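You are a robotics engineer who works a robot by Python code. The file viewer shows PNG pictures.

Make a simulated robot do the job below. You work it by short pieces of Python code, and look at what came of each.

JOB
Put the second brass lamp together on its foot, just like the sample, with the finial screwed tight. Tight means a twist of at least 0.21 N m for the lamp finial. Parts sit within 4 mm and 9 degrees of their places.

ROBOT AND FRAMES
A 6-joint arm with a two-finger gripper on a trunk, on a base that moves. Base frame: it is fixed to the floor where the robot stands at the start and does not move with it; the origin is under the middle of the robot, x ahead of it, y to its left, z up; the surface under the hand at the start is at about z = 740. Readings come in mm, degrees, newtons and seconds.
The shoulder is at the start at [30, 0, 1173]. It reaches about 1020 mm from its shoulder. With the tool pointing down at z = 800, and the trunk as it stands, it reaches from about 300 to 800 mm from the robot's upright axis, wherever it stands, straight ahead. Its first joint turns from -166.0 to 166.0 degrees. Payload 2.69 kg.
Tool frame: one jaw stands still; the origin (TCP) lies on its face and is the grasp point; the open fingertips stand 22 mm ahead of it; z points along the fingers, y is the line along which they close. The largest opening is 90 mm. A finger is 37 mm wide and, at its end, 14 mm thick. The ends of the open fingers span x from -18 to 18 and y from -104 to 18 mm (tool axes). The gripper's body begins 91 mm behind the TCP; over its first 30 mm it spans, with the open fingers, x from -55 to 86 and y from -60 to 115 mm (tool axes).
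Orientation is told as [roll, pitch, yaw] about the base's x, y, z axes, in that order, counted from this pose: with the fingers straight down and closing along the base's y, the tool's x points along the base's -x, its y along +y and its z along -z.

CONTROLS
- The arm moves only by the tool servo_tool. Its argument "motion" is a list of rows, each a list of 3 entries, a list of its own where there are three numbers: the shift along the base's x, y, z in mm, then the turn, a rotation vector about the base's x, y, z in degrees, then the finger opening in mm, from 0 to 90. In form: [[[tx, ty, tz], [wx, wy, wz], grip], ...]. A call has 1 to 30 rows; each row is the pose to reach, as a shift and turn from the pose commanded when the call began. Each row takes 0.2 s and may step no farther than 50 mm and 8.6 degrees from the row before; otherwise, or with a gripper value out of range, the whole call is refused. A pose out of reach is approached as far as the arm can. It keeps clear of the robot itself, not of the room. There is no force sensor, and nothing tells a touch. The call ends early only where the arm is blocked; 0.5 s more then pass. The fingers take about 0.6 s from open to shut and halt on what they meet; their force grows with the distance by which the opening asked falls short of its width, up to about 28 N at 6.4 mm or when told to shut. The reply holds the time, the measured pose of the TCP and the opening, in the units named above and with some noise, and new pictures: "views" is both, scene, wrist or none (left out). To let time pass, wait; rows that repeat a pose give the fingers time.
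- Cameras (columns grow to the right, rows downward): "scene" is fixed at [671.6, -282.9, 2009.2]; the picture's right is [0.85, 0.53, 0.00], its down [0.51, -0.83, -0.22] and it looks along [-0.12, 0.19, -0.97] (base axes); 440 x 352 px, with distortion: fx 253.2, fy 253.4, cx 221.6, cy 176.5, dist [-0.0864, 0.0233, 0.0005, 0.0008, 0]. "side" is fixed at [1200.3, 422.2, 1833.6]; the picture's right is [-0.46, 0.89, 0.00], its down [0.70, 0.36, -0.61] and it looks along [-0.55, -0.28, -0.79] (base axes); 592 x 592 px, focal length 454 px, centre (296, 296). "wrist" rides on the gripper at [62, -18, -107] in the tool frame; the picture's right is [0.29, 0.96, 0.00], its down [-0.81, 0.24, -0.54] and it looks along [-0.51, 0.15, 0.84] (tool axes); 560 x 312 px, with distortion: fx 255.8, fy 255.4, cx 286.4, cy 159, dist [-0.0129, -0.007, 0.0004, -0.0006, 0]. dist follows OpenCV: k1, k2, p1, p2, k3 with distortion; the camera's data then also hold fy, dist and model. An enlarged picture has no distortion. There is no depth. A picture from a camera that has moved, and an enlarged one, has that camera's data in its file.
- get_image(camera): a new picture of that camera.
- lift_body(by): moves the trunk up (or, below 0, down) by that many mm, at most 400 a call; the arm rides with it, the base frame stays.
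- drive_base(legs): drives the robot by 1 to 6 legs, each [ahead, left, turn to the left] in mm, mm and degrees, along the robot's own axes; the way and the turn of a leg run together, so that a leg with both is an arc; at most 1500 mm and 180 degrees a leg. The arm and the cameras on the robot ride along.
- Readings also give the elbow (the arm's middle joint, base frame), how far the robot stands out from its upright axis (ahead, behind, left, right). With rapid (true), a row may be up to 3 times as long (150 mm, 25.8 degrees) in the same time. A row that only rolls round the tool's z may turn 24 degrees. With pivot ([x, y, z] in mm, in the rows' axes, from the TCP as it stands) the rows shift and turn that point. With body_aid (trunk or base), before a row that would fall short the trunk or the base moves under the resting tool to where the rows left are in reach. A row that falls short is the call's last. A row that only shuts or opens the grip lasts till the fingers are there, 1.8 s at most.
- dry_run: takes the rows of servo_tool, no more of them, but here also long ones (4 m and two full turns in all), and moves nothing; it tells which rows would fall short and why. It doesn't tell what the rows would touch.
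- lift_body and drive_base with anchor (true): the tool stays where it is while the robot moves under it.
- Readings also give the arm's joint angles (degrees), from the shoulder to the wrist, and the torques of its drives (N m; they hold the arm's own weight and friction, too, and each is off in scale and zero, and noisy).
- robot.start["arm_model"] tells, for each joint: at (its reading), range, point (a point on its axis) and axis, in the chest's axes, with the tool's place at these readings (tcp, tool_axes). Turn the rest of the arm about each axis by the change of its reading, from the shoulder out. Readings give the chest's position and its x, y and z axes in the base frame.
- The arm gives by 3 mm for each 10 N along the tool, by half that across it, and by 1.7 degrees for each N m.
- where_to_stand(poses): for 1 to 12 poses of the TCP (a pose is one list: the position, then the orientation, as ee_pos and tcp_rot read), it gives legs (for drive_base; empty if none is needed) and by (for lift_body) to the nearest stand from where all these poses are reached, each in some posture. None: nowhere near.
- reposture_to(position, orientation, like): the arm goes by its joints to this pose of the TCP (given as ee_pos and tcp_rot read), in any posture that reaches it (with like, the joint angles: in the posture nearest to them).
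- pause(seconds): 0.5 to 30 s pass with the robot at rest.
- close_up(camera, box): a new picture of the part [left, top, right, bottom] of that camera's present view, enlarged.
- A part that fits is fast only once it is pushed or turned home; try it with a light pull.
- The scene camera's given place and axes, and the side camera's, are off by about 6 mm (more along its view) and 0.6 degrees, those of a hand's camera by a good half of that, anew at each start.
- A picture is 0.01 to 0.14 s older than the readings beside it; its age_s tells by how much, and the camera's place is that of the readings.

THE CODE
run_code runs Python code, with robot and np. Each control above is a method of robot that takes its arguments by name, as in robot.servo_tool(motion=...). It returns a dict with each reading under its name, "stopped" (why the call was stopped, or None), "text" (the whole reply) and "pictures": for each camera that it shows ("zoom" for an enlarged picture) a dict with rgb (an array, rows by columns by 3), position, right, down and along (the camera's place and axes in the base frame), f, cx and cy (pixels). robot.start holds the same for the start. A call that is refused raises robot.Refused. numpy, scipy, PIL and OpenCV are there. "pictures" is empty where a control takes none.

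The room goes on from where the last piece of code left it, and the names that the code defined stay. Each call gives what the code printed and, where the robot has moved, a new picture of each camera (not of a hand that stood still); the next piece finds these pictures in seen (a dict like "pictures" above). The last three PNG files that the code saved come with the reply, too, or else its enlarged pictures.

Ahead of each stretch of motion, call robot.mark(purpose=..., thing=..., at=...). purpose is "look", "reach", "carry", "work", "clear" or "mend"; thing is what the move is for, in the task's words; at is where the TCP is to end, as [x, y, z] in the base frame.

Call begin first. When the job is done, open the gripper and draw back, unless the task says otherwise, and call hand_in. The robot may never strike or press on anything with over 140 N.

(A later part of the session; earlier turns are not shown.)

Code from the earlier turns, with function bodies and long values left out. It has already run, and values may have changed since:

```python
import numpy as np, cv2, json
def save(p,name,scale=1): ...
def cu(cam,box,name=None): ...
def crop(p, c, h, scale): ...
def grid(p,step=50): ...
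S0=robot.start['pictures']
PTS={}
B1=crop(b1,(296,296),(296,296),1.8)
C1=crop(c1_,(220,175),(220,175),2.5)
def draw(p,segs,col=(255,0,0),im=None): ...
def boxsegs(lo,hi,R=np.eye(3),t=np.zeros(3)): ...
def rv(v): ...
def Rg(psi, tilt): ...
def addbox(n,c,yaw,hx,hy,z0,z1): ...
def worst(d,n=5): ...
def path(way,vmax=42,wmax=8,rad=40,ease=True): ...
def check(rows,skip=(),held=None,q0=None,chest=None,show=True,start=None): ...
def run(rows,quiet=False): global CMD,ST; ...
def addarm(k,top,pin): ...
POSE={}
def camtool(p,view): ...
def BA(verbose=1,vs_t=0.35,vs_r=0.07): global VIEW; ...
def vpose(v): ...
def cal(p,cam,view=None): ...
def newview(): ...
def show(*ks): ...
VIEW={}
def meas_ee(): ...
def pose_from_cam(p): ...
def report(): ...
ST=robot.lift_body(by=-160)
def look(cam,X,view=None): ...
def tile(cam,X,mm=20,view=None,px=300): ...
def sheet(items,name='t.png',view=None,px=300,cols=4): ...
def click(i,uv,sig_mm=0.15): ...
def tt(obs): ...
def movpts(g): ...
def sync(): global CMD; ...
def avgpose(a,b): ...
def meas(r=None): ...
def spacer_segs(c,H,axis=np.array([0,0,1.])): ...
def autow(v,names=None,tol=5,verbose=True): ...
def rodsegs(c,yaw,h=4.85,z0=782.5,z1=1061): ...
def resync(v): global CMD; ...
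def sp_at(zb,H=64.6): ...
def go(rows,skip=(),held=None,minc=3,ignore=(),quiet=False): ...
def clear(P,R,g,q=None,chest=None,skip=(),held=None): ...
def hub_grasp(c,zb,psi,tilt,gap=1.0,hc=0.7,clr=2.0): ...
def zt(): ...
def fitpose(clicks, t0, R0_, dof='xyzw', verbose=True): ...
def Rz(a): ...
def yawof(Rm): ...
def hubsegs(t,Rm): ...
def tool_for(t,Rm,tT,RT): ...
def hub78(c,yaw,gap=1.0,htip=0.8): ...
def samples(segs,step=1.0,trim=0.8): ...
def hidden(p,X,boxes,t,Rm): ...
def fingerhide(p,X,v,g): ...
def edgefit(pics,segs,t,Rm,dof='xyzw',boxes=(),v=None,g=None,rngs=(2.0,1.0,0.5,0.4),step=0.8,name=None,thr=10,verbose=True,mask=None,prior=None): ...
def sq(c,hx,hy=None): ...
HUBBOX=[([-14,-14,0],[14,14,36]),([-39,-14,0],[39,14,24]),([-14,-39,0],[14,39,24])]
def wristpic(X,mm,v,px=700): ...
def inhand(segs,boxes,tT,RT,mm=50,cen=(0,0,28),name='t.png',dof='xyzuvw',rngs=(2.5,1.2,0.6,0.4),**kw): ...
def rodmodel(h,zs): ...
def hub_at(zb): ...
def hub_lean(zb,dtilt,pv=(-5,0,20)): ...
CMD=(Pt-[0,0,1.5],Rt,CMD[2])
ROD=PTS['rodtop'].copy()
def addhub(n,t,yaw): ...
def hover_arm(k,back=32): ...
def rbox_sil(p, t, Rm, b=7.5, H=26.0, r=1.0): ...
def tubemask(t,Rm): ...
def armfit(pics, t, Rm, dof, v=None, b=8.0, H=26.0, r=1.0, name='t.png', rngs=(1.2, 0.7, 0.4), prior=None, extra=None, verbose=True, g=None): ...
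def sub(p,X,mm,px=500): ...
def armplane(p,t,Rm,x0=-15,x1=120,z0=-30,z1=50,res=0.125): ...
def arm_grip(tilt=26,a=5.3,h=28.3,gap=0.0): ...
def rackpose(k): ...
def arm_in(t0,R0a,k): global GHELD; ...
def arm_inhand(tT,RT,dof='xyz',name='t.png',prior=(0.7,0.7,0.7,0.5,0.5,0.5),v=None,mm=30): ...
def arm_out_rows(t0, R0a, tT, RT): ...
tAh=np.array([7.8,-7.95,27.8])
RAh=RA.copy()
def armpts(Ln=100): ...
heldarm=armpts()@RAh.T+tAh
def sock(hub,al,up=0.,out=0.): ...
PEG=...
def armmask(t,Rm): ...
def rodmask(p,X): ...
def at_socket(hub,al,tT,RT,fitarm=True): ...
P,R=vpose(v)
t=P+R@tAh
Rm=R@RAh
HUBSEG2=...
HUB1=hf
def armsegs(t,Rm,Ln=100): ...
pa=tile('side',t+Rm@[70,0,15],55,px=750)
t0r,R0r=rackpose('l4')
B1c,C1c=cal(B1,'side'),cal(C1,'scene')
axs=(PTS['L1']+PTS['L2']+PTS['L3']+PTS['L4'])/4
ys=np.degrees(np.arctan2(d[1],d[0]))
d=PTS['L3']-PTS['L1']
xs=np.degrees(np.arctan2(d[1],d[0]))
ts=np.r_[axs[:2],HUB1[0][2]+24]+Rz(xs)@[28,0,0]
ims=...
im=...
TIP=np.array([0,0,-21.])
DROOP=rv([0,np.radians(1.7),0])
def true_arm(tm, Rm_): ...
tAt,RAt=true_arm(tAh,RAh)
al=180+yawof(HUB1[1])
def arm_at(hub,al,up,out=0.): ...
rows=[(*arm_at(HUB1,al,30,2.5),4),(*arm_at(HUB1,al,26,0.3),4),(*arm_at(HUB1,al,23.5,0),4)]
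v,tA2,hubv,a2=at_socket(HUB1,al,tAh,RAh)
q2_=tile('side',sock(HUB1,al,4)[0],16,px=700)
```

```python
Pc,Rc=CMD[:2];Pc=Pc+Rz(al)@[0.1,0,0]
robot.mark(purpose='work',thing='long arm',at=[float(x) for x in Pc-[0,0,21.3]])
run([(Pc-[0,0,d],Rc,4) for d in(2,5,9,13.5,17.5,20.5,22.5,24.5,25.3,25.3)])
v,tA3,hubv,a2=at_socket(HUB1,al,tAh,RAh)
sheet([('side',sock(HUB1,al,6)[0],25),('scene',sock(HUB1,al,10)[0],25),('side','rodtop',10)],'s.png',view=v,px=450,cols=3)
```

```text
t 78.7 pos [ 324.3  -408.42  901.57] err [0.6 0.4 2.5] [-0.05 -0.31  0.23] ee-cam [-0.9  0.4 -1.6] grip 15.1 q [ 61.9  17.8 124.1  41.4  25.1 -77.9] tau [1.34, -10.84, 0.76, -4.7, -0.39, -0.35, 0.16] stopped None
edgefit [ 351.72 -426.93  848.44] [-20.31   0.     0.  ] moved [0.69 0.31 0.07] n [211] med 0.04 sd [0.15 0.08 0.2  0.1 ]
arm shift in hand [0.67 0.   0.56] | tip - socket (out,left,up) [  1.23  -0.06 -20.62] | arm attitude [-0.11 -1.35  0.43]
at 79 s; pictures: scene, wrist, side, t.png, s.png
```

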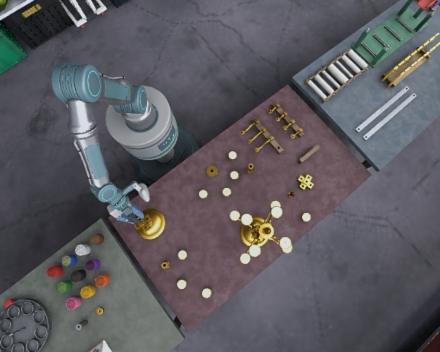

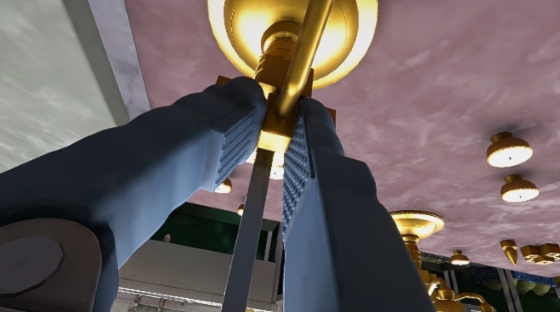

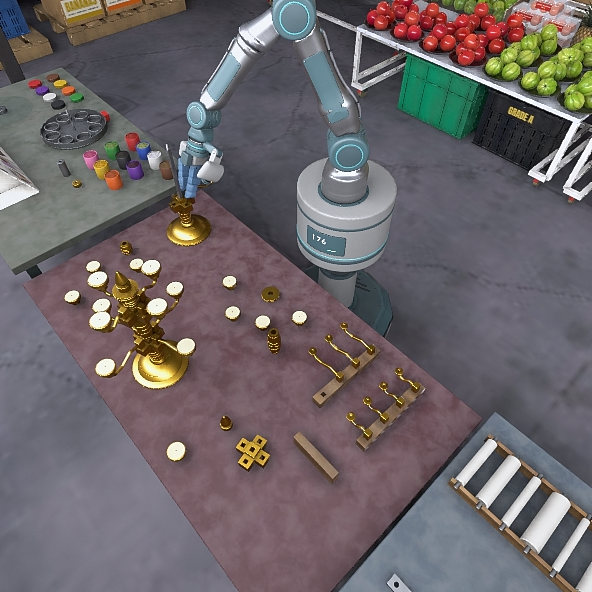

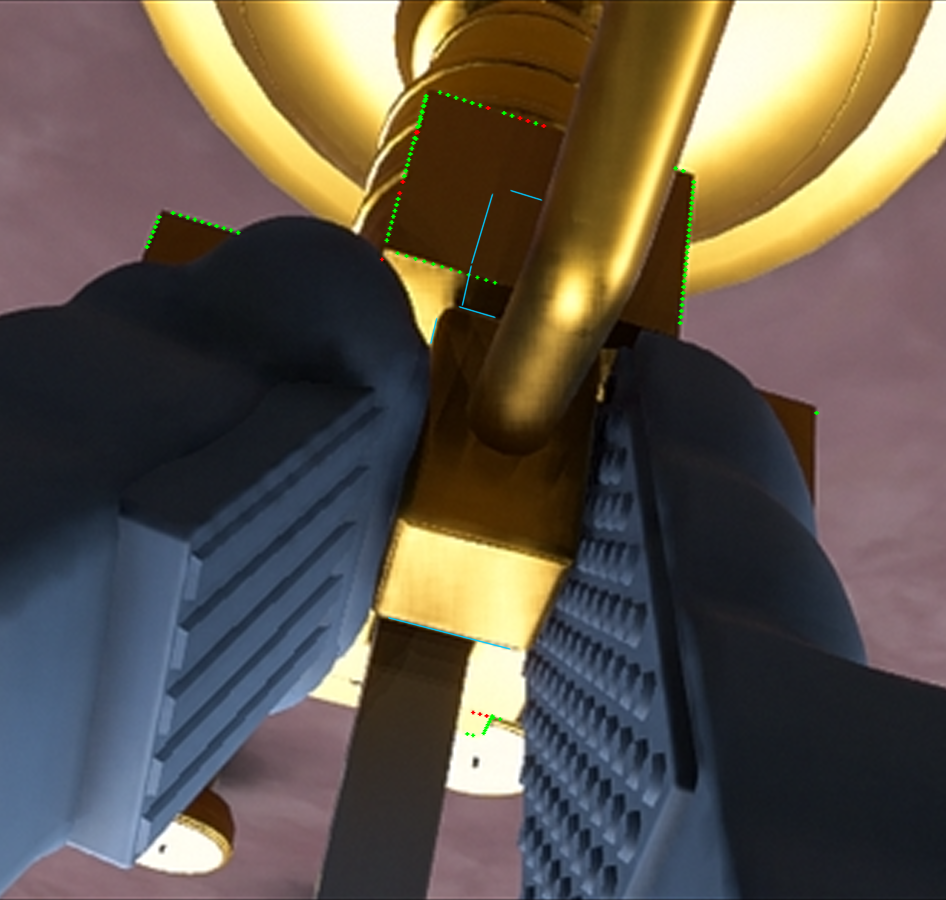

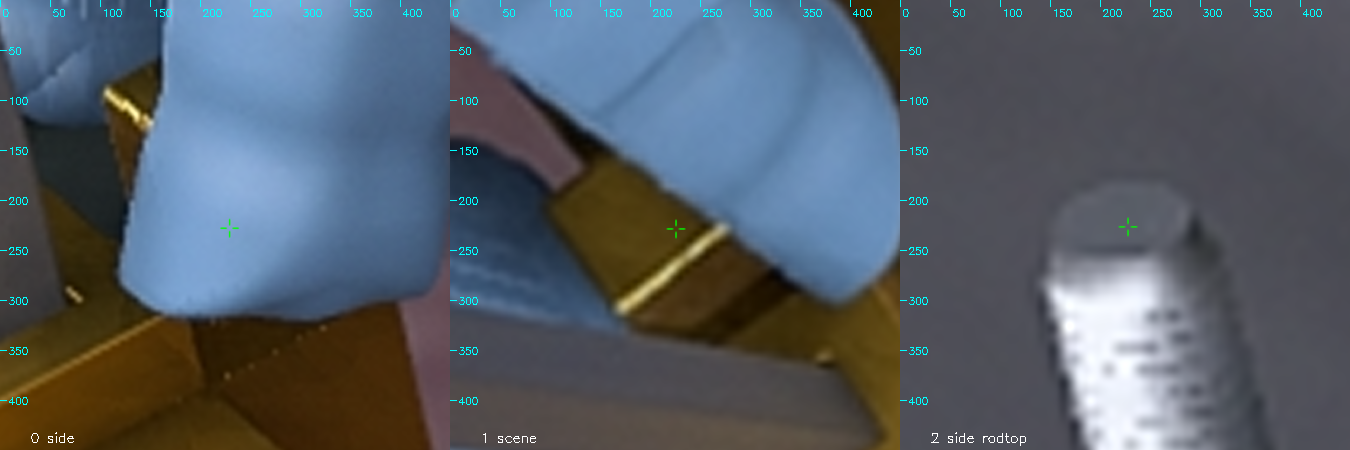

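```python
Pseat,Rc=CMD[0]+[0,0,3.4],CMD[1]
qA=wristpic(sock(HUB1,al,0,8)[0],16,v,500)
run([(Pseat+[0,0,d],Rc,4) for d in(0,2,3,3)])
v,tA3,hubv,a2=at_socket(HUB1,al,tAh,RAh)
qB=wristpic(sock(HUB1,al,0,8)[0],16,v,500)
gam=lambda q:np.clip((np.asarray(q['rgb'])/255.)**0.55*255,0,255).astype(np.uint8)
save(np.hstack([gam(qA),gam(qB)]),'s.png')
```

```text
t 79.8 pos [ 324.57 -408.26  903.43] err [ 0.9  0.5 -2.1] [0.3  0.11 0.24] ee-cam [-1.3 -0.5 -2.1] grip 15.1 q [ 61.8  17.5 123.9  39.8  25.6 -76.1] tau [0.05, -19.14, 0.41, -8.64, 0.4, -0.35, 0.14] stopped None
edgefit [ 351.37 -427.13  848.74] [-20.37   0.     0.  ] moved [0.34 0.12 0.37] n [228] med 0.03 sd [0.12 0.06 0.16 0.08]
arm shift in hand [ 0.04 -0.06  0.16] | tip - socket (out,left,up) [  0.63  -0.26 -19.8 ] | arm attitude [-0.25 -1.9   0.51]
at 80 s; pictures: scene, wrist, side, t.png, s.png
```

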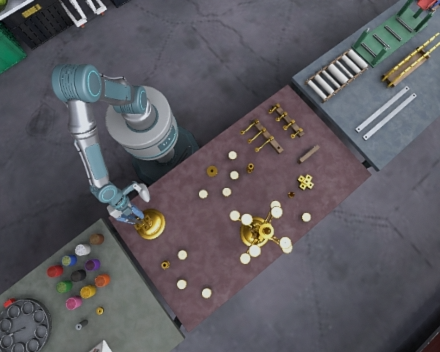

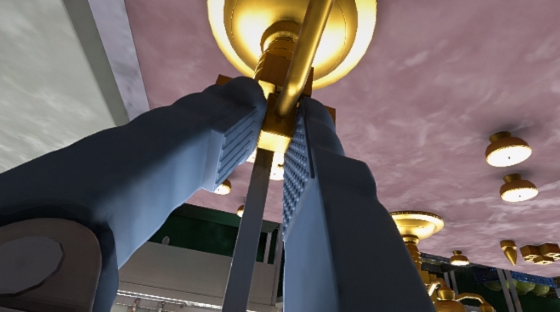

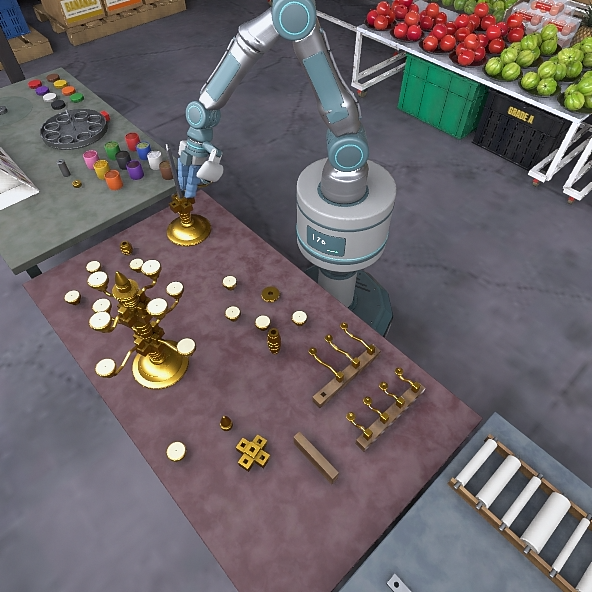

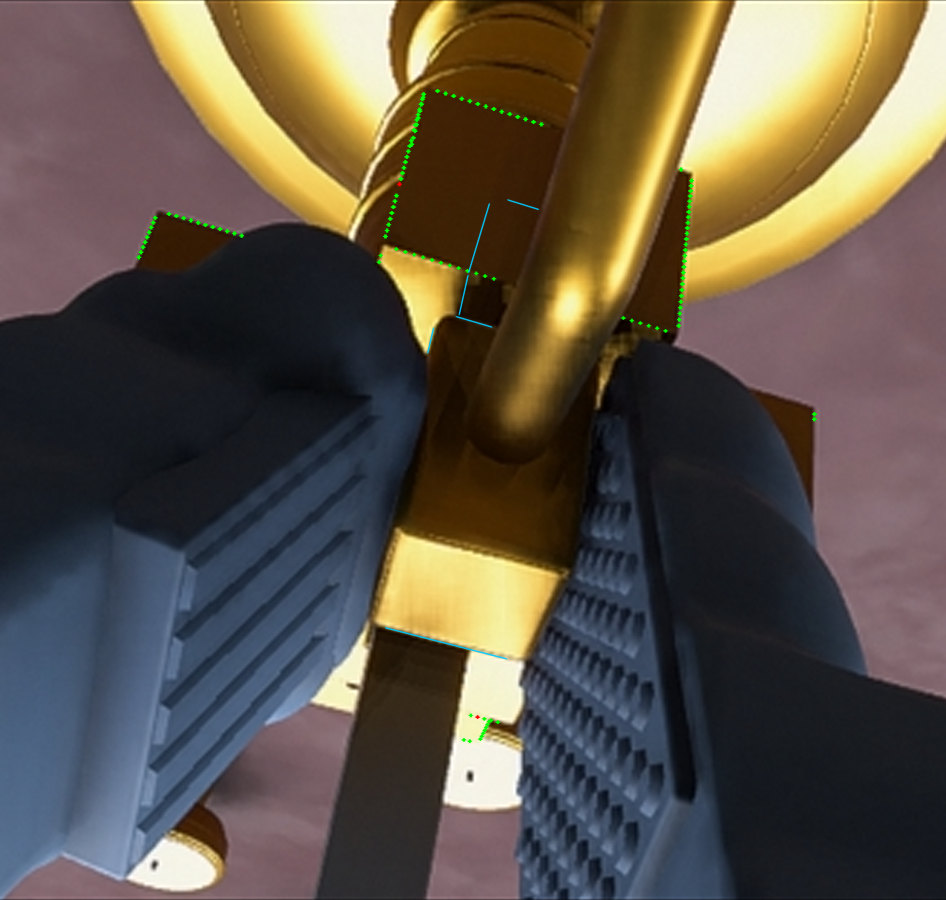

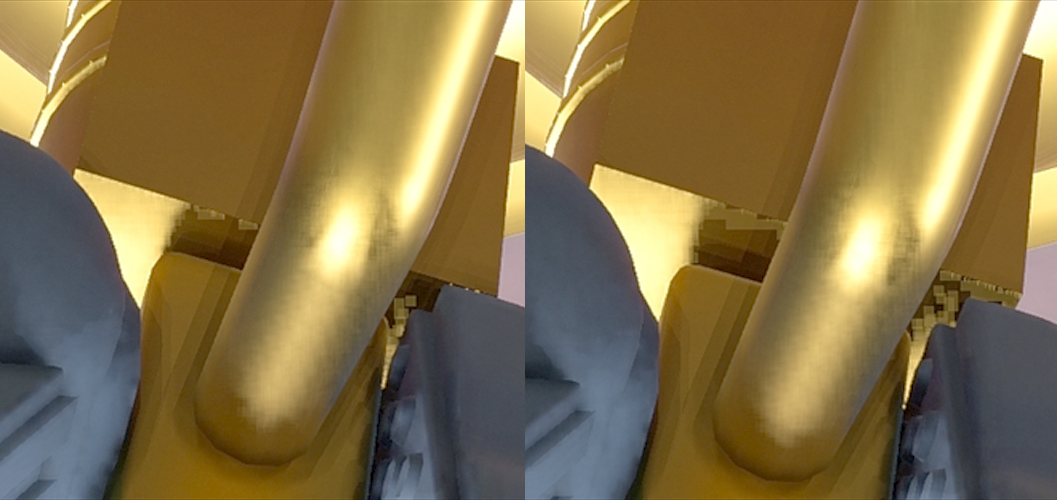

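```python
Ps=np.r_[axs[:2],848.4]
pa=tile('side',Ps+[8,8,30],52,px=900);pb=tile('scene',Ps+[0,0,30],52,px=900)
SH=edgefit([pa],HUBSEG2,Ps,Rz(xs),'z',HUBBOX,None,rngs=(2,1,0.5),thr=5,mask=lambda p,X:((X[:,0]-Ps[0])>12)|((X[:,1]-Ps[1])>12))
for nm,a in(('+x',xs),('+y',ys)):
    tb_,Rb_=sock(SH,a)
    im=draw(pa,boxsegs([-8,-8,0],[8,8,26],Rb_,tb_),im=None if nm=='+x' else im)
save(grid(im),'s.png')
tb_,Rb_=sock(SH,xs);q_=tile('side',tb_+[0,0,12],20,px=800);save(np.hstack([grid(q_)[:800,:800],grid(draw(q_,boxsegs([-8,-8,0],[8,8,26],Rb_,tb_)))[:800,:800]]),'t.png')
```

```text
edgefit [ 815.78 -189.9   848.92] [-0.33  0.    0.  ] moved [0.   0.   0.52] n [678] med 0.07 sd [0.05]
at 80 s; pictures: s.png, t.png
```

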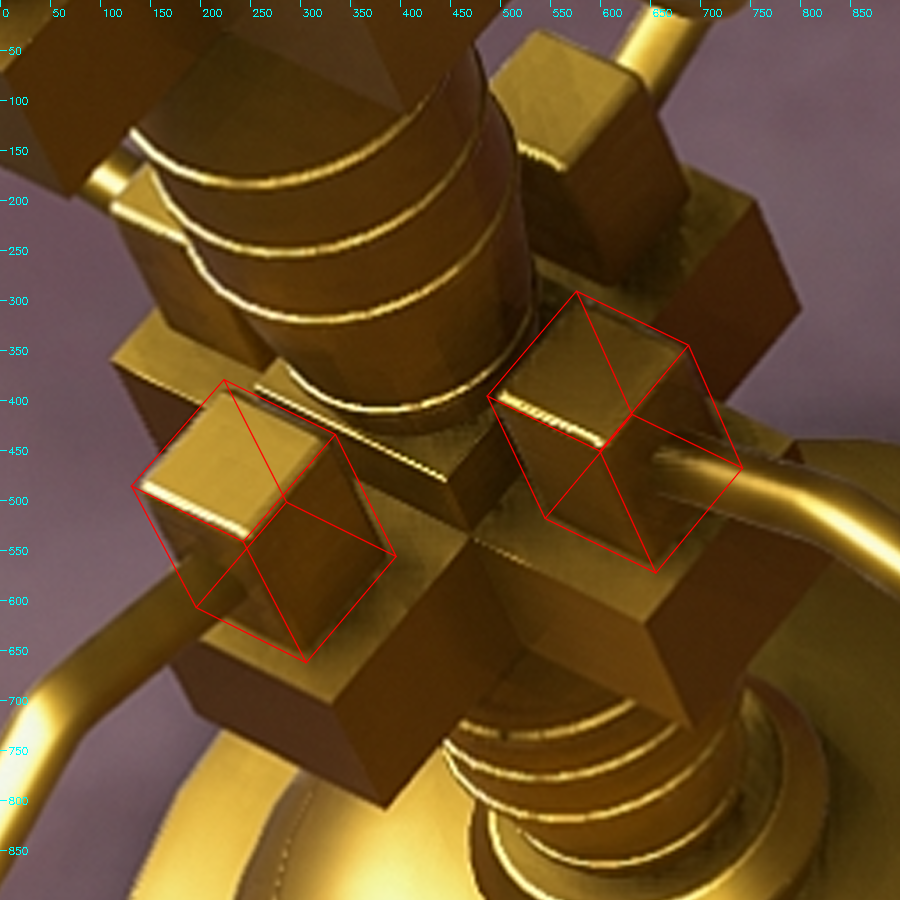

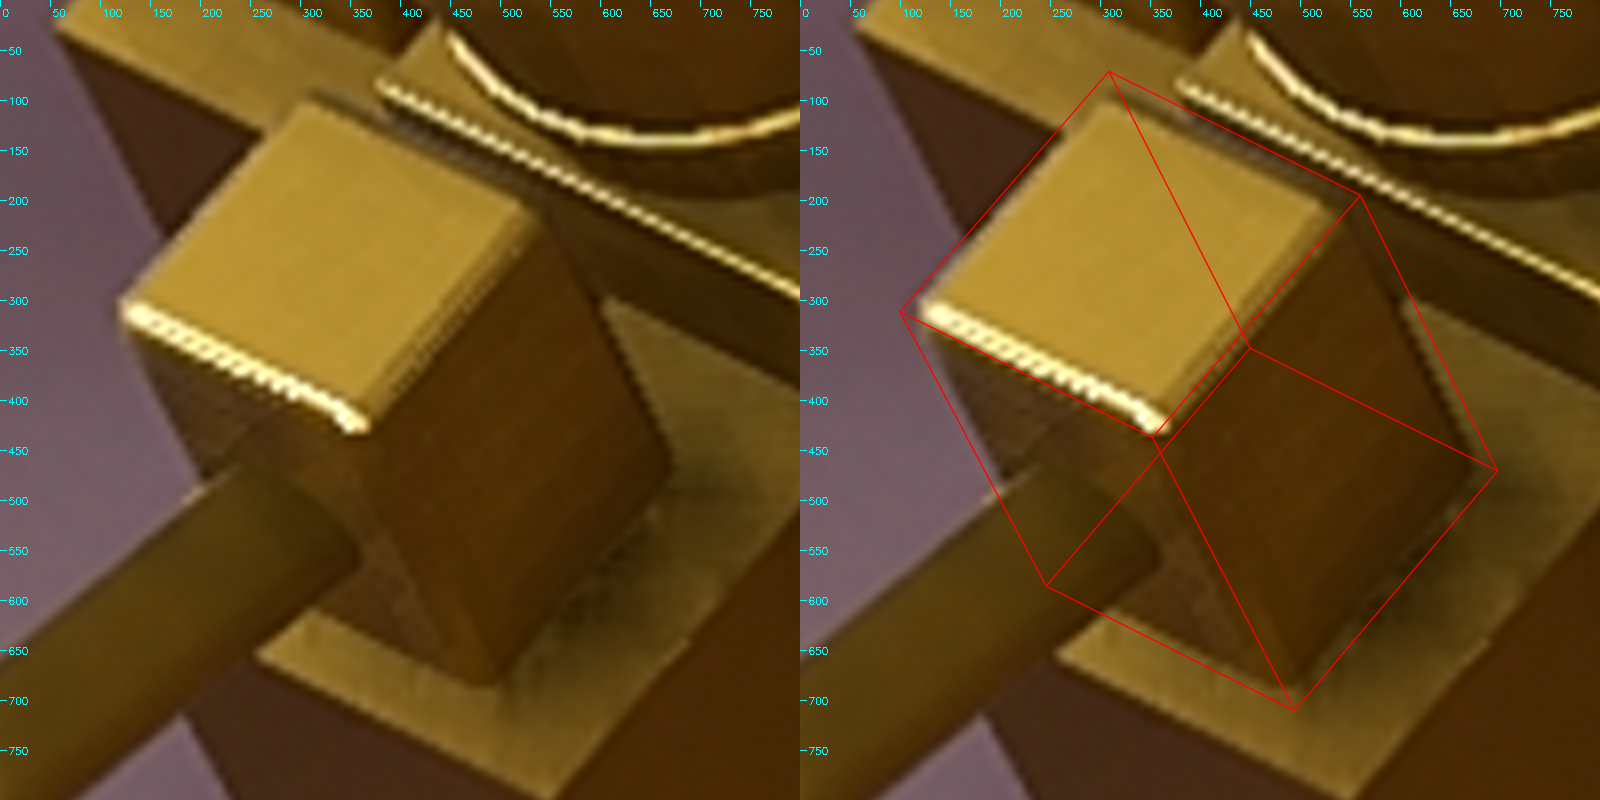

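```python
def gap_pic(v,al,hub,name='s.png',px=600):
    q=wristpic(sock(hub,al,3,8)[0],17,v,px);q=dict(q,rgb=gam(q));return q
robot.mark(purpose='work',thing='long arm',at=[float(x) for x in Pseat])
run([(Pseat+[0,0,0.5],Rc,4),(Pseat+[0,0,0.5],Rc,21)])
v,tA3,hubv,a2=at_socket(HUB1,al,tAh,RAh)
qB=gap_pic(v,al,HUB1,px=500)
pa=tile('side',sock(HUB1,al,15,60)[0],60,px=750)
im=armplane(pa,*sock(HUB1,al),z0=-10,z1=52.5)
for z in(0,10,20): cv2.line(im,(0,int((52.5-z)/0.125)),(im.shape[1],int((52.5-z)/0.125)),(0,255,255),1)
```

```text
t 80.4 pos [ 323.73 -409.6   900.44] err [ 0.  -0.8 -2.6] [0.15 0.01 0.04] ee-cam [-0.1  0.6 -0.7] grip 21.3 q [ 61.8  17.7 123.9  40.3  25.4 -76.6] tau [0.42, -15.86, 1.0, -7.86, 0.04, -0.24, 0.23] stopped None
edgefit [ 350.99 -428.05  847.72] [-20.52   0.     0.  ] moved [-0.05 -0.8  -0.65] n [200] med 0.04 sd [0.16 0.07 0.19 0.11]
arm shift in hand [-0.28  0.77 -0.95] | tip - socket (out,left,up) [  0.15   0.52 -22.18] | arm attitude [-0.2  -1.73  0.51]
Traceback (most recent call last):
  File "code79", line 9, in <module>
    im=armplane(pa,*sock(HUB1,al),z0=-10,z1=52.5)
  File "code64", line 25, in armplane
    for z in range(z0,z1,10): cv2.line(im,(0,int((z1-z)/res)),(10,int((z1-z)/res)),(0,255,255),1);cv2.putText(im,str(z),(12,int((z1-z)/res)+4),0,0.4,(0,255,255),1)
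             ~~~~~^^^^^^^^^^
TypeError: 'float' object cannot be interpreted as an integer
at 80 s; pictures: scene, wrist, side, t.png
```

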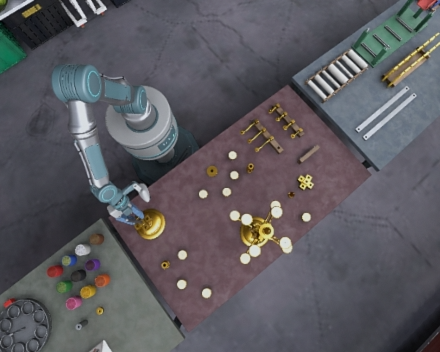

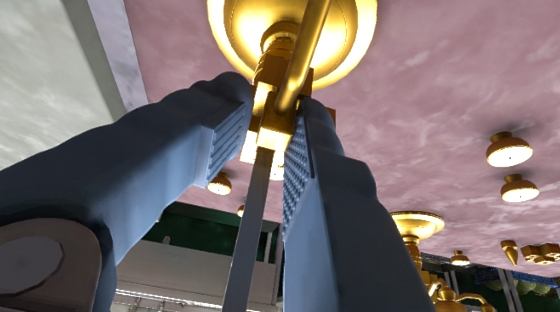

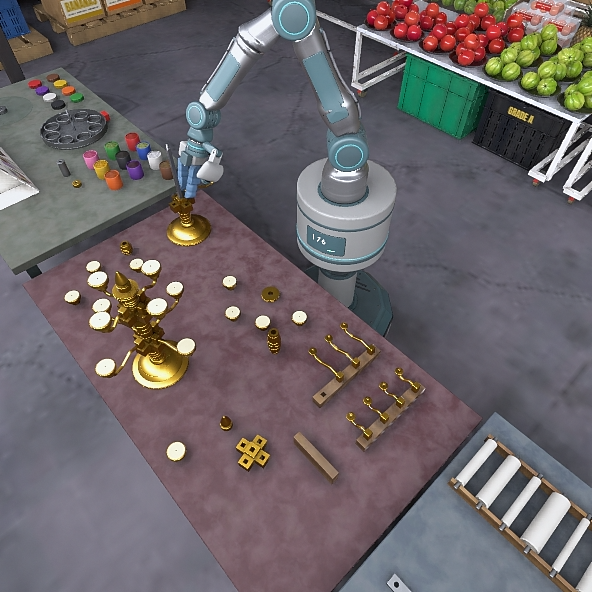

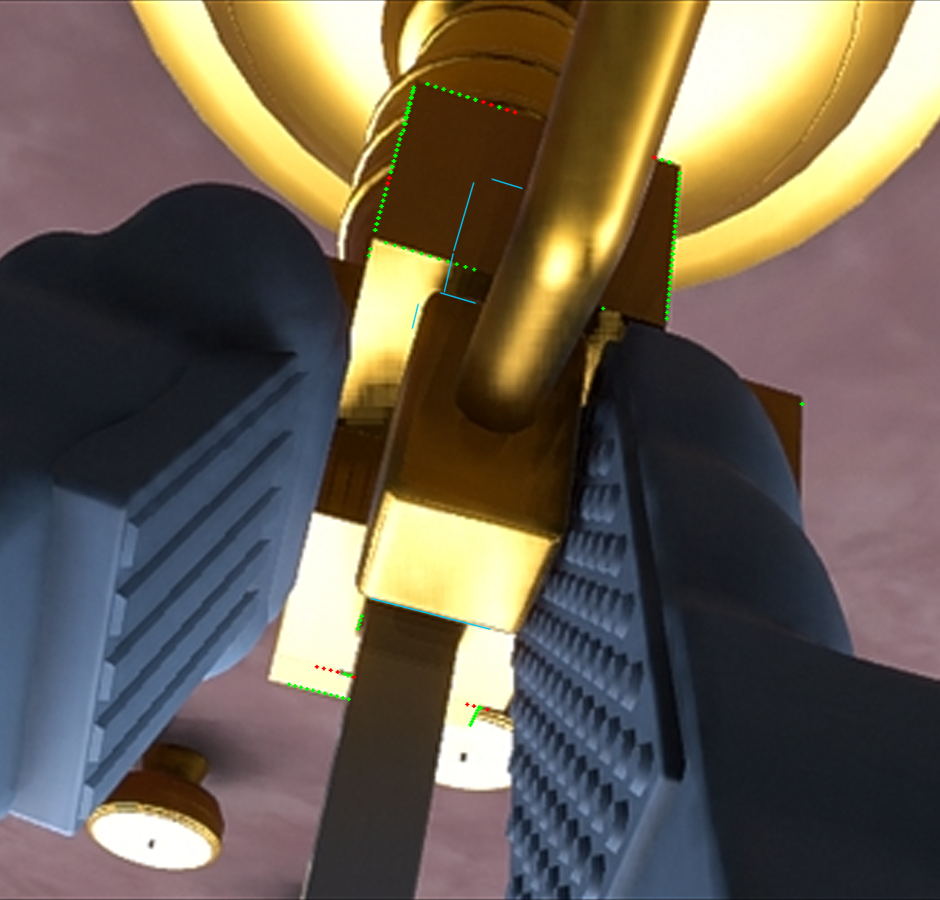

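```python
qC=gap_pic(v,al,HUB1,px=500)
Pn=CMD[0]+[0,0,2.8]+Rz(al)@[0.8,0,0]
run([(Pn,Rc,21),(Pn,Rc,15),(Pn,Rc,4)],quiet=True)
v=newview();qD=gap_pic(v,al,HUB1,px=500);print(ST['joint torques'],ST['gripper_width'])
run([(Pn-[0,0,d],Rc,4) for d in(3,6,7,7)])
v=newview();qE=gap_pic(v,al,HUB1,px=500)
run([(Pn+[0,0,d],Rc,4) for d in(-2,1,2.2,2.2)])
v=newview();qF=gap_pic(v,al,HUB1,px=500)
H_=lambda *q:np.hstack([np.asarray(x['rgb'])[:500,:500] for x in q])
save(np.vstack([H_(qC,qD),H_(qE,qF)]),'s.png')
```

```text
[-0.12, -18.48, 0.49, -7.5, 0.11, -0.05, 0.17] 15.2
t 82.7 pos [ 324.57 -409.74  902.05] err [ 1.6 -1.2  3.2] [ 0.14  0.13 -0.03] ee-cam [-0.6  0.7 -0.9] grip 15.2 q [ 61.8  17.7 124.   40.4  25.2 -76.7] tau [-0.91, -10.33, 0.63, -3.51, -0.3, 0.24, 0.16] stopped None
t 83.6 pos [ 323.62 -408.9   905.65] err [ 0.7 -0.4 -2.4] [0.38 0.03 0.05] ee-cam [ 2.3  0.2 -1. ] grip 15.2 q [ 61.7  17.1 123.9  39.4  25.8 -75.5] tau [-0.19, -19.34, 0.66, -7.8, 0.3, 0.22, 0.06] stopped None
at 84 s; pictures: scene, wrist, side, s.png
```

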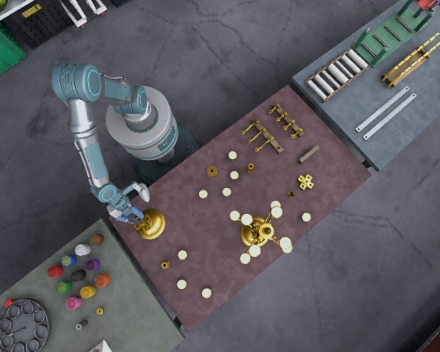

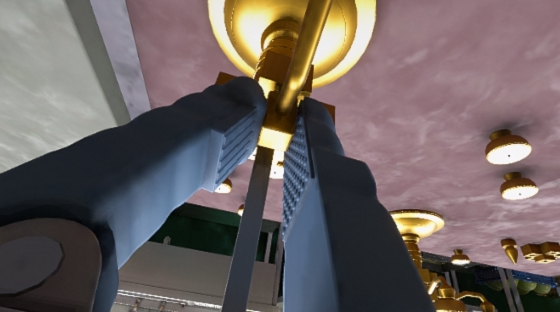

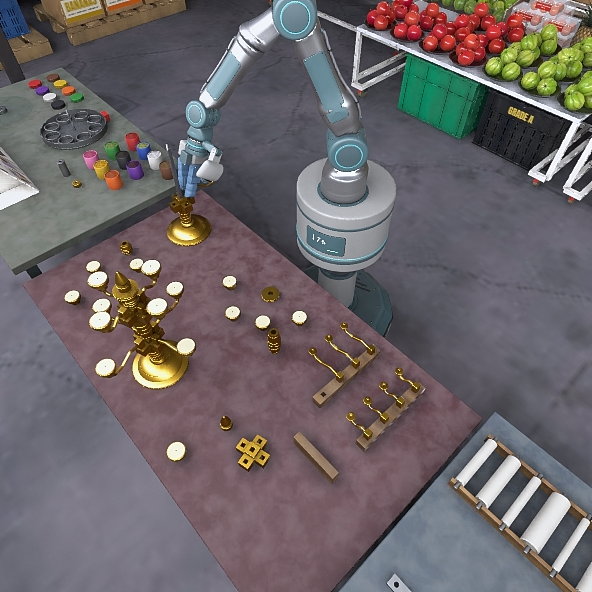

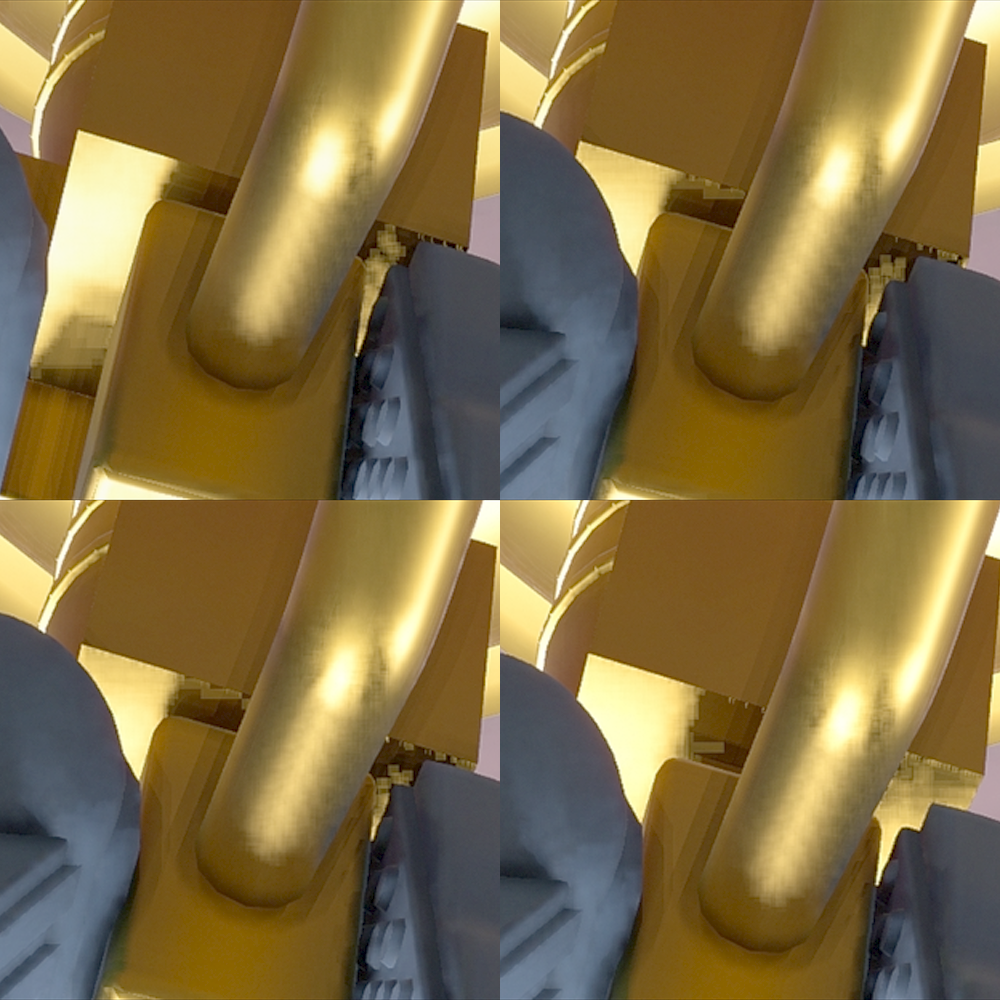

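```python
# arm model in its true frame, and a slightly steeper grasp that clears the hub's boss
PEGT=[(s-[0.42,0,1.1])@DROOP for s in PEG];TIPT=np.array([0,0,-22.2])
tA,RA=arm_grip(30,6.4,28.95)
def drooped(tT,RT):
    c=tT+RT@[3,0,21];Q_=RT@DROOP@RT.T;return c+Q_@(tT-c),Q_@RT
RACK={}
for k in 'ls':
    a_,b_=rackpose(k+'1')[0],rackpose(k+'4')[0];d=b_-a_;Rr=Rz(np.degrees(np.arctan2(d[1],d[0])));c=np.r_[((a_+b_)/2)[:2],765.4]+Rr@[0,0.8,0]
    pa=look('side',c);pb=look('scene',c)
    RSEGS=[np.array([[-116,y,0],[116,y,0]],float) for y in(-14,14)]+[np.array([[x,-14,0],[x,14,0]],float) for x in(-116,116)]
    RACK[k]=edgefit([pa,pb],RSEGS,c,Rr,'xyzw',(),None,rngs=(2.5,1.2,0.6),thr=3,step=1.5,name='t.png' if k=='l' else 's.png')
Pc,Rc=CMD[:2];Pd=Pc-[0,0,5.5]
robot.mark(purpose='work',thing='long arm',at=[float(x) for x in Pd])
run([(Pc-[0,0,3.5],Rc,4),(Pd,Rc,4),(Pd,Rc,25)],quiet=True)
def addarm_t(k,t,Rm,Ln): addarm(k,t+Rm@[0,0,26],t+Rm@[Ln,0,36]);addbox(k+'.blk',t,yawof(Rm),8,8,t[2],t[2]+26)
addarm_t('A160',*sock(HUB1,al),100)
def leave_rows(al,g=26):
    Pc,Rc=CMD[:2];ey,ez=Rc[:,1],Rc[:,2]
    return [CMD,(Pc+2.2*ey-5*ez,Rc,g),(Pc+3.5*ey-62*ez,Rc,g+2)]
GHELD=0
Pq,Rq,Ph=hover_arm('l3')
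rows=path(leave_rows(al)+[(np.array([400,-140,970.]),Rg(22,28),30),(Ph+[-30,-60,85],Rg(62,32),30),(Ph,Rq,30)],rad=50)
robot.mark(purpose='reach',thing='long arm',at=[float(x) for x in Pq])
Q,D,e=check(rows)
```

```text
edgefit [621.68 277.09 765.48] [-20.32   0.     0.  ] moved [-1.    0.02  0.08] n [309, 329] med 0.10 sd [0.1  0.04 0.06 0.02]
edgefit [673.86 417.77 765.38] [-20.31   0.     0.  ] moved [-0.65 -0.12 -0.02] n [323, 314] med 0.09 sd [0.06 0.04 0.06 0.02]
23 rows; ikerr 0.0 lim 11 maxdq 6 min|q6| 25 end q [ -12.   43.   99.   58.   34. -106.] [('A160.blk', 'fix', 2.3), ('A160.tube', 'fix', 6.8), ('A160.blk', 'mov', 8.7), ('rod', 'fix', 9.0), ('l3.tube', 'fix', 12.7)]
at 85 s; pictures: scene, wrist, side, t.png, s.png
```

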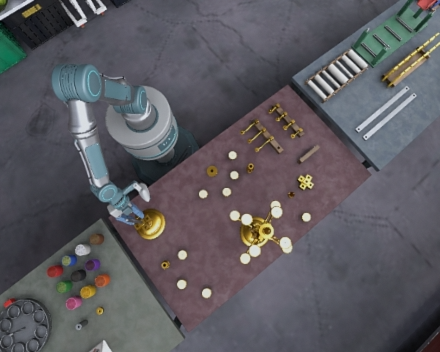

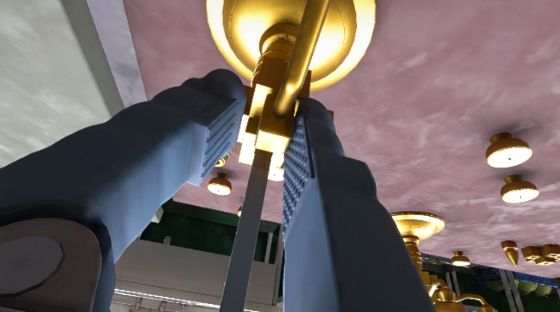

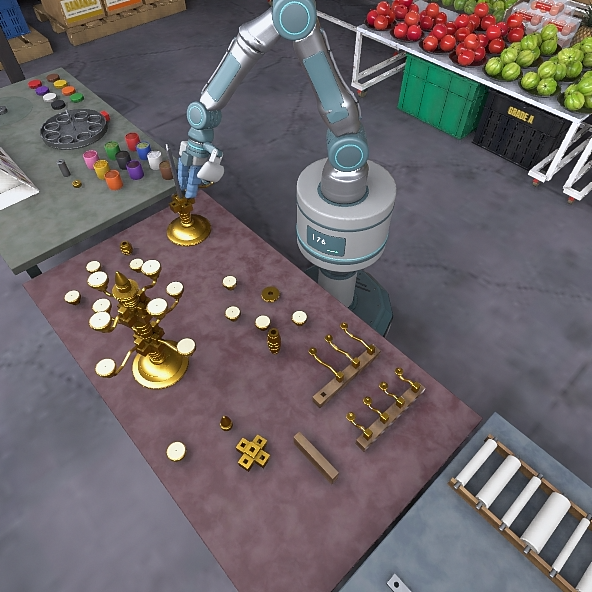

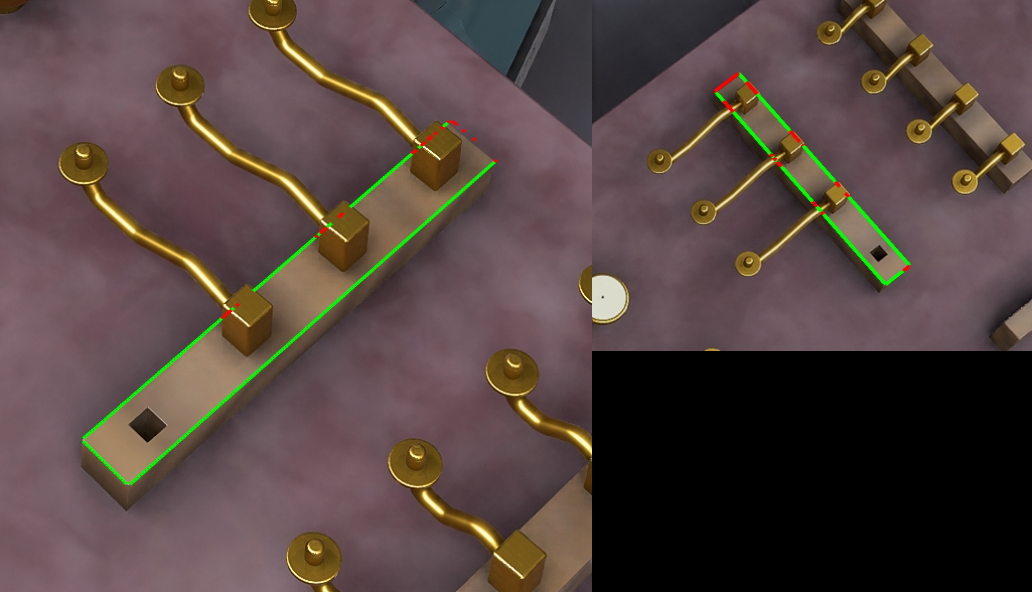

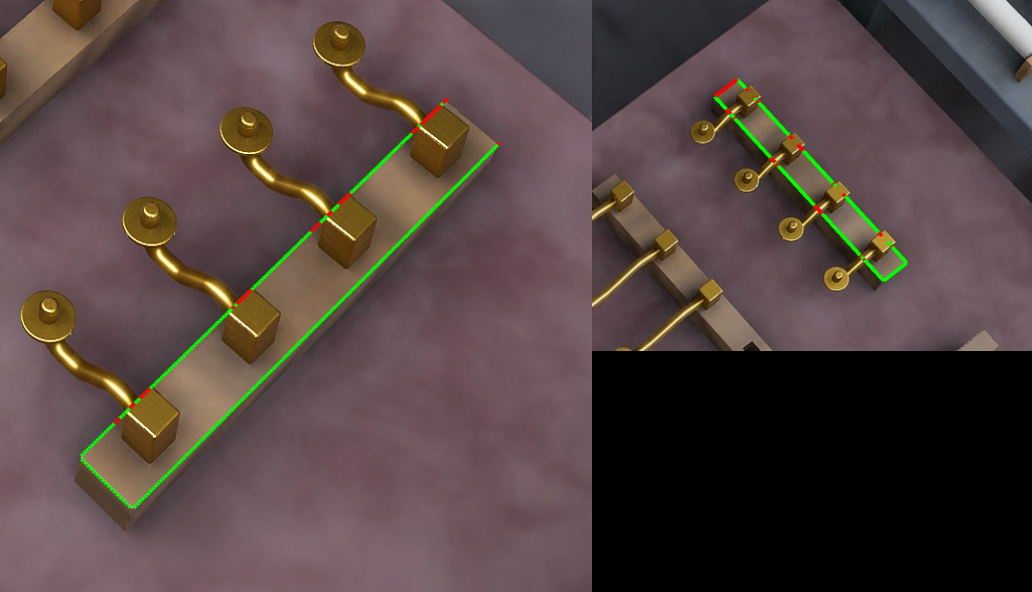

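```python
LEFT={'l':['l1','l2','l3'],'s':['s1','s2','s3','s4']}
def tubepts(Ln):
    xs=np.arange(8,Ln,2.);return np.c_[xs,0*xs,np.interp(xs,np.array([0,.33,.67,.9,1])*Ln,[13,20.5,7,7.5,17])]
def tubemask_w(arms):
    C=np.vstack([tubepts(Ln)@Rm.T+t for t,Rm,Ln in arms])
    def m(p,X):
        d=p['position']-X;d/=np.linalg.norm(d,axis=1)[:,None];w=C[None]-X[:,None];s=np.einsum('nck,nk->nc',w,d)
        return ~((np.linalg.norm(w-s[...,None]*d[:,None],axis=2)<5.2)&(s>0)).any(1)
    return m
def setpose(v,d):
    P,R=vpose(v);POSE[v]=(P-d,R);VIEW.pop(v,None)
def loc_rack(k):
    v=newview();r=k[0];Ln=100 if r=='l' else 55
    t0,R0a=rackpose(k)
    base=cal(S0['wrist'],'wrist',v)
    p1=wristpic(t0+[0,0,6],40,v,700);p2=cal(cu('wrist',[300,0,560,200]),'wrist',v);p2=crop(p2,(280,156),(210,156),2)
    arms=[(*rackpose(j),Ln) for j in LEFT[r]];tm=tubemask_w(arms)
    c,Rr=RACK[r]
    segs=[s@Rr.T+c for s in [np.array([[-113,y,z],[116,y,z]],float) for y,z in((-14,0),(14,0))]+[np.array([[116,-14,0],[116,14,0]],float)]]
    nr=len(samples(segs,0.6)[0])
    for t,Rm,_ in arms: segs+=[s@Rm.T+t for s in rbox_sil(base,t,Rm,8,26,1.3) if s[:,2].max()>3]
    def mask(p,X):
        ok=tm(p,X)
        for t,Rm,_ in arms: ok[:nr]&=~hidden(p,(X[:nr]-t)@Rm,[([-9,-9,-1],[9,9,27])],t,Rm)
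        return ok
    d,_=edgefit([p1,p2],segs,np.zeros(3),np.eye(3),'xyz',(),v,rngs=(2.5,1.4,0.8,0.5),step=0.6,thr=4,mask=mask,name='t.png',prior=[.3,.3,.3,0,0,0])
    setpose(v,d);p1=cal(p1,'wrist',v)
    t1,_=armfit([p1],t0,R0a,'xyz',v,8,26,1.3,prior=[1.5,1.5,1.5,0,0,0],name=None,verbose=False)
    print('block vs plan',(t1-t0)@R0a,'true-cmd',vpose(v)[0]-CMD[0]);return v,t1,R0a
go(rows,minc=2)
v,t1,R0a=loc_rack('l3')
```

```text
23 rows; ikerr 0.0 lim 11 maxdq 6 min|q6| 25 end q [ -12.   43.   99.   58.   34. -106.] [('A160.blk', 'fix', 2.3), ('A160.tube', 'fix', 6.8), ('A160.blk', 'mov', 8.7), ('rod', 'fix', 9.0), ('l3.tube', 'fix', 12.7)]
t 90.4 pos [630.24 245.65 815.36] err [ 0.1  0.2 -5.1] [-0.03  0.14 -0.03] ee-cam [-0.1  0.2 -0.2] grip 29.5 q [ -12.4   42.6   99.2   59.    33.2 -107. ] tau [0.59, -26.21, 0.62, -7.99, 0.38, 0.27, 0.08] stopped None
edgefit [-0.87 -0.55  0.07] [0. 0. 0.] moved [-0.87 -0.55  0.07] n [257, 488] med 0.08 sd [0.03 0.09 0.08]
block vs plan [-0.78 -0.02  0.18] true-cmd [ 0.92  0.86 -5.2 ]
at 90 s; pictures: scene, wrist, side, t.png
```

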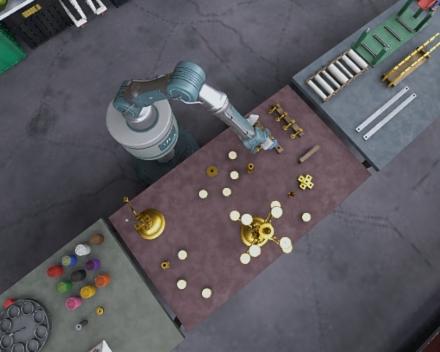

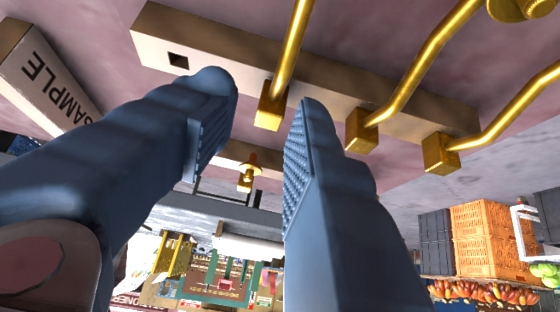

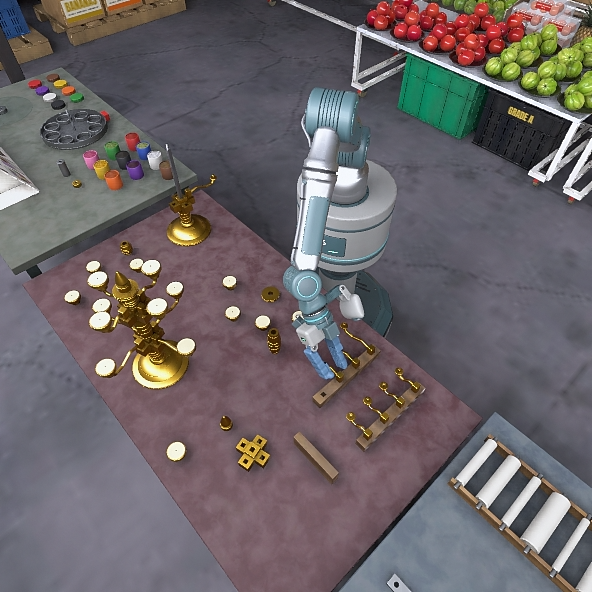

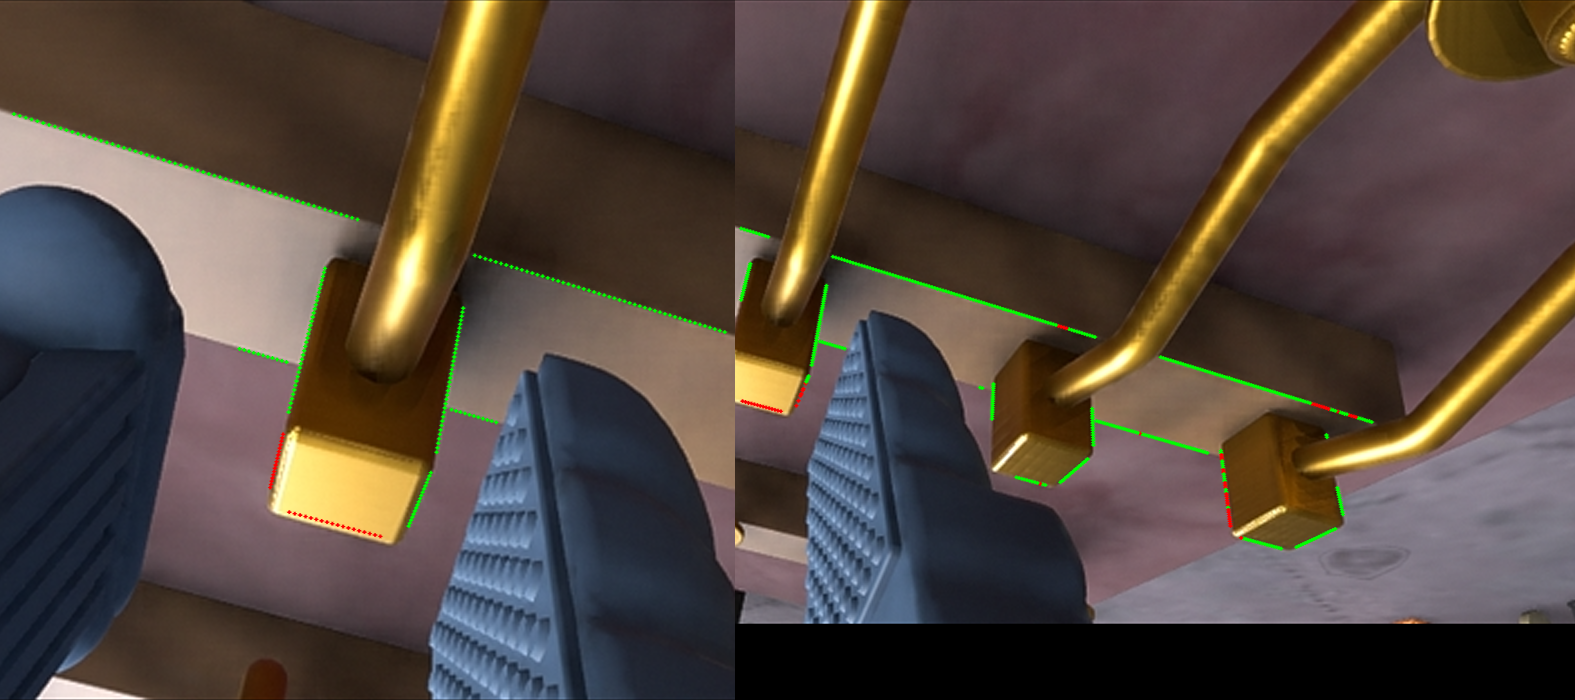

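```python
resync(v);arm_in(t1,R0a,'l3')
def peg_inhand(tT,RT,v=None,withpeg=True,name='t.png',prior=(0.6,0.6,0.6,0,0,0)):
    v=newview() if v is None else v
    P,R=vpose(v);t=P+R@tT;Rm=R@RT
    q=wristpic(t+Rm@[0,0,3],28,v,800);qg=dict(q,rgb=np.clip((np.asarray(q['rgb'])/255.)**0.7*255,0,255).astype(np.uint8))
    sg=PEGT if withpeg else PEGT[:3]
    ta,_=edgefit([qg],sg,t,Rm,'xyz',(),None,rngs=(1.6,1.0,0.6,0.4),step=0.3,thr=4,prior=list(prior),verbose=False)
    save(draw(qg,[s@Rm.T+ta for s in sg],(0,200,255)),name);print('in hand shift (arm axes)',(ta-t)@Rm)
    return v,(ta-P)@R
v,tA1=peg_inhand(tA,RA,withpeg=False)
def dirv(a,r=1.,z=0.): return np.array([r*np.cos(np.radians(a)),r*np.sin(np.radians(a)),z])
tAt,RAt=drooped(tA,RA);heldarm=armpts()@RAt.T+tAt
al=yawof(HUB1[1])-90
Ph,Rh=arm_at(HUB1,al,31,4);R0_=np.r_[ROD[:2],0]
out=arm_out_rows(t1,R0a,tA,RA);Po,Ro,_=out[-1]
way=[(Po,Ro,4),(Po+[-10,-25,110],Ro,4),(np.array([340,-150,990.]),Rh,4),(R0_+dirv(160,108,990),Rh,4),(R0_+dirv(160,75,980)+dirv(al,90),Rh,4),(Ph+dirv(al,35,22),Rh,4),(Ph,Rh,4)]
rows=out+path(way,rad=60)[1:]
Q,D,e=check(rows,skip=['l3'],held=heldarm);print(worst({k:x for k,x in D.items() if not k[0].startswith('rack')},8))
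```

```text
7 rows; ikerr 0.0 lim 48 maxdq 1 min|q6| 32 end q [ -13.   46.   96.   60.   32. -108.] [('rackl', 'fix', -0.1), ('rackl', 'mov', 3.2), ('l3.tube', 'mov', 4.5), ('l3.tube', 'fix', 4.5), ('l2.blk', 'fix', 25.1)]
t 92.5 pos [639.03 261.89 797.31] err [-1.1  0.3  3.3] [ 0.12 -0.02 -0.04] ee-cam [-0.1  0.1 -0.7] grip 15.1 q [ -13.7   45.6   96.8   60.5   32.2 -107.7] tau [0.7, -25.86, 0.37, -7.28, 0.21, 0.12, 0.14] stopped None
in hand shift (arm axes) [ 1.95  0.19 -0.83]
32 rows; ikerr 0.0 lim 19 maxdq 8 min|q6| 32 end q [  65.   39.   82.   20.   80. -143.] [('rackl', 'held', -12.4), ('rackl', 'fix', 1.2), ('rackl', 'mov', 5.4), ('table', 'held', 5.7), ('rod', 'fix', 7.4)]
[('table', 'held', 5.7), ('rod', 'fix', 7.4), ('H1.b', 'held', 10.0), ('rod', 'mov', 12.1), ('H1.c', 'held', 13.0), ('H1.a', 'held', 16.4), ('rod', 'held', 19.2), ('A160.blk', 'held', 20.6)]
at 93 s; pictures: scene, wrist, side, t.png
```

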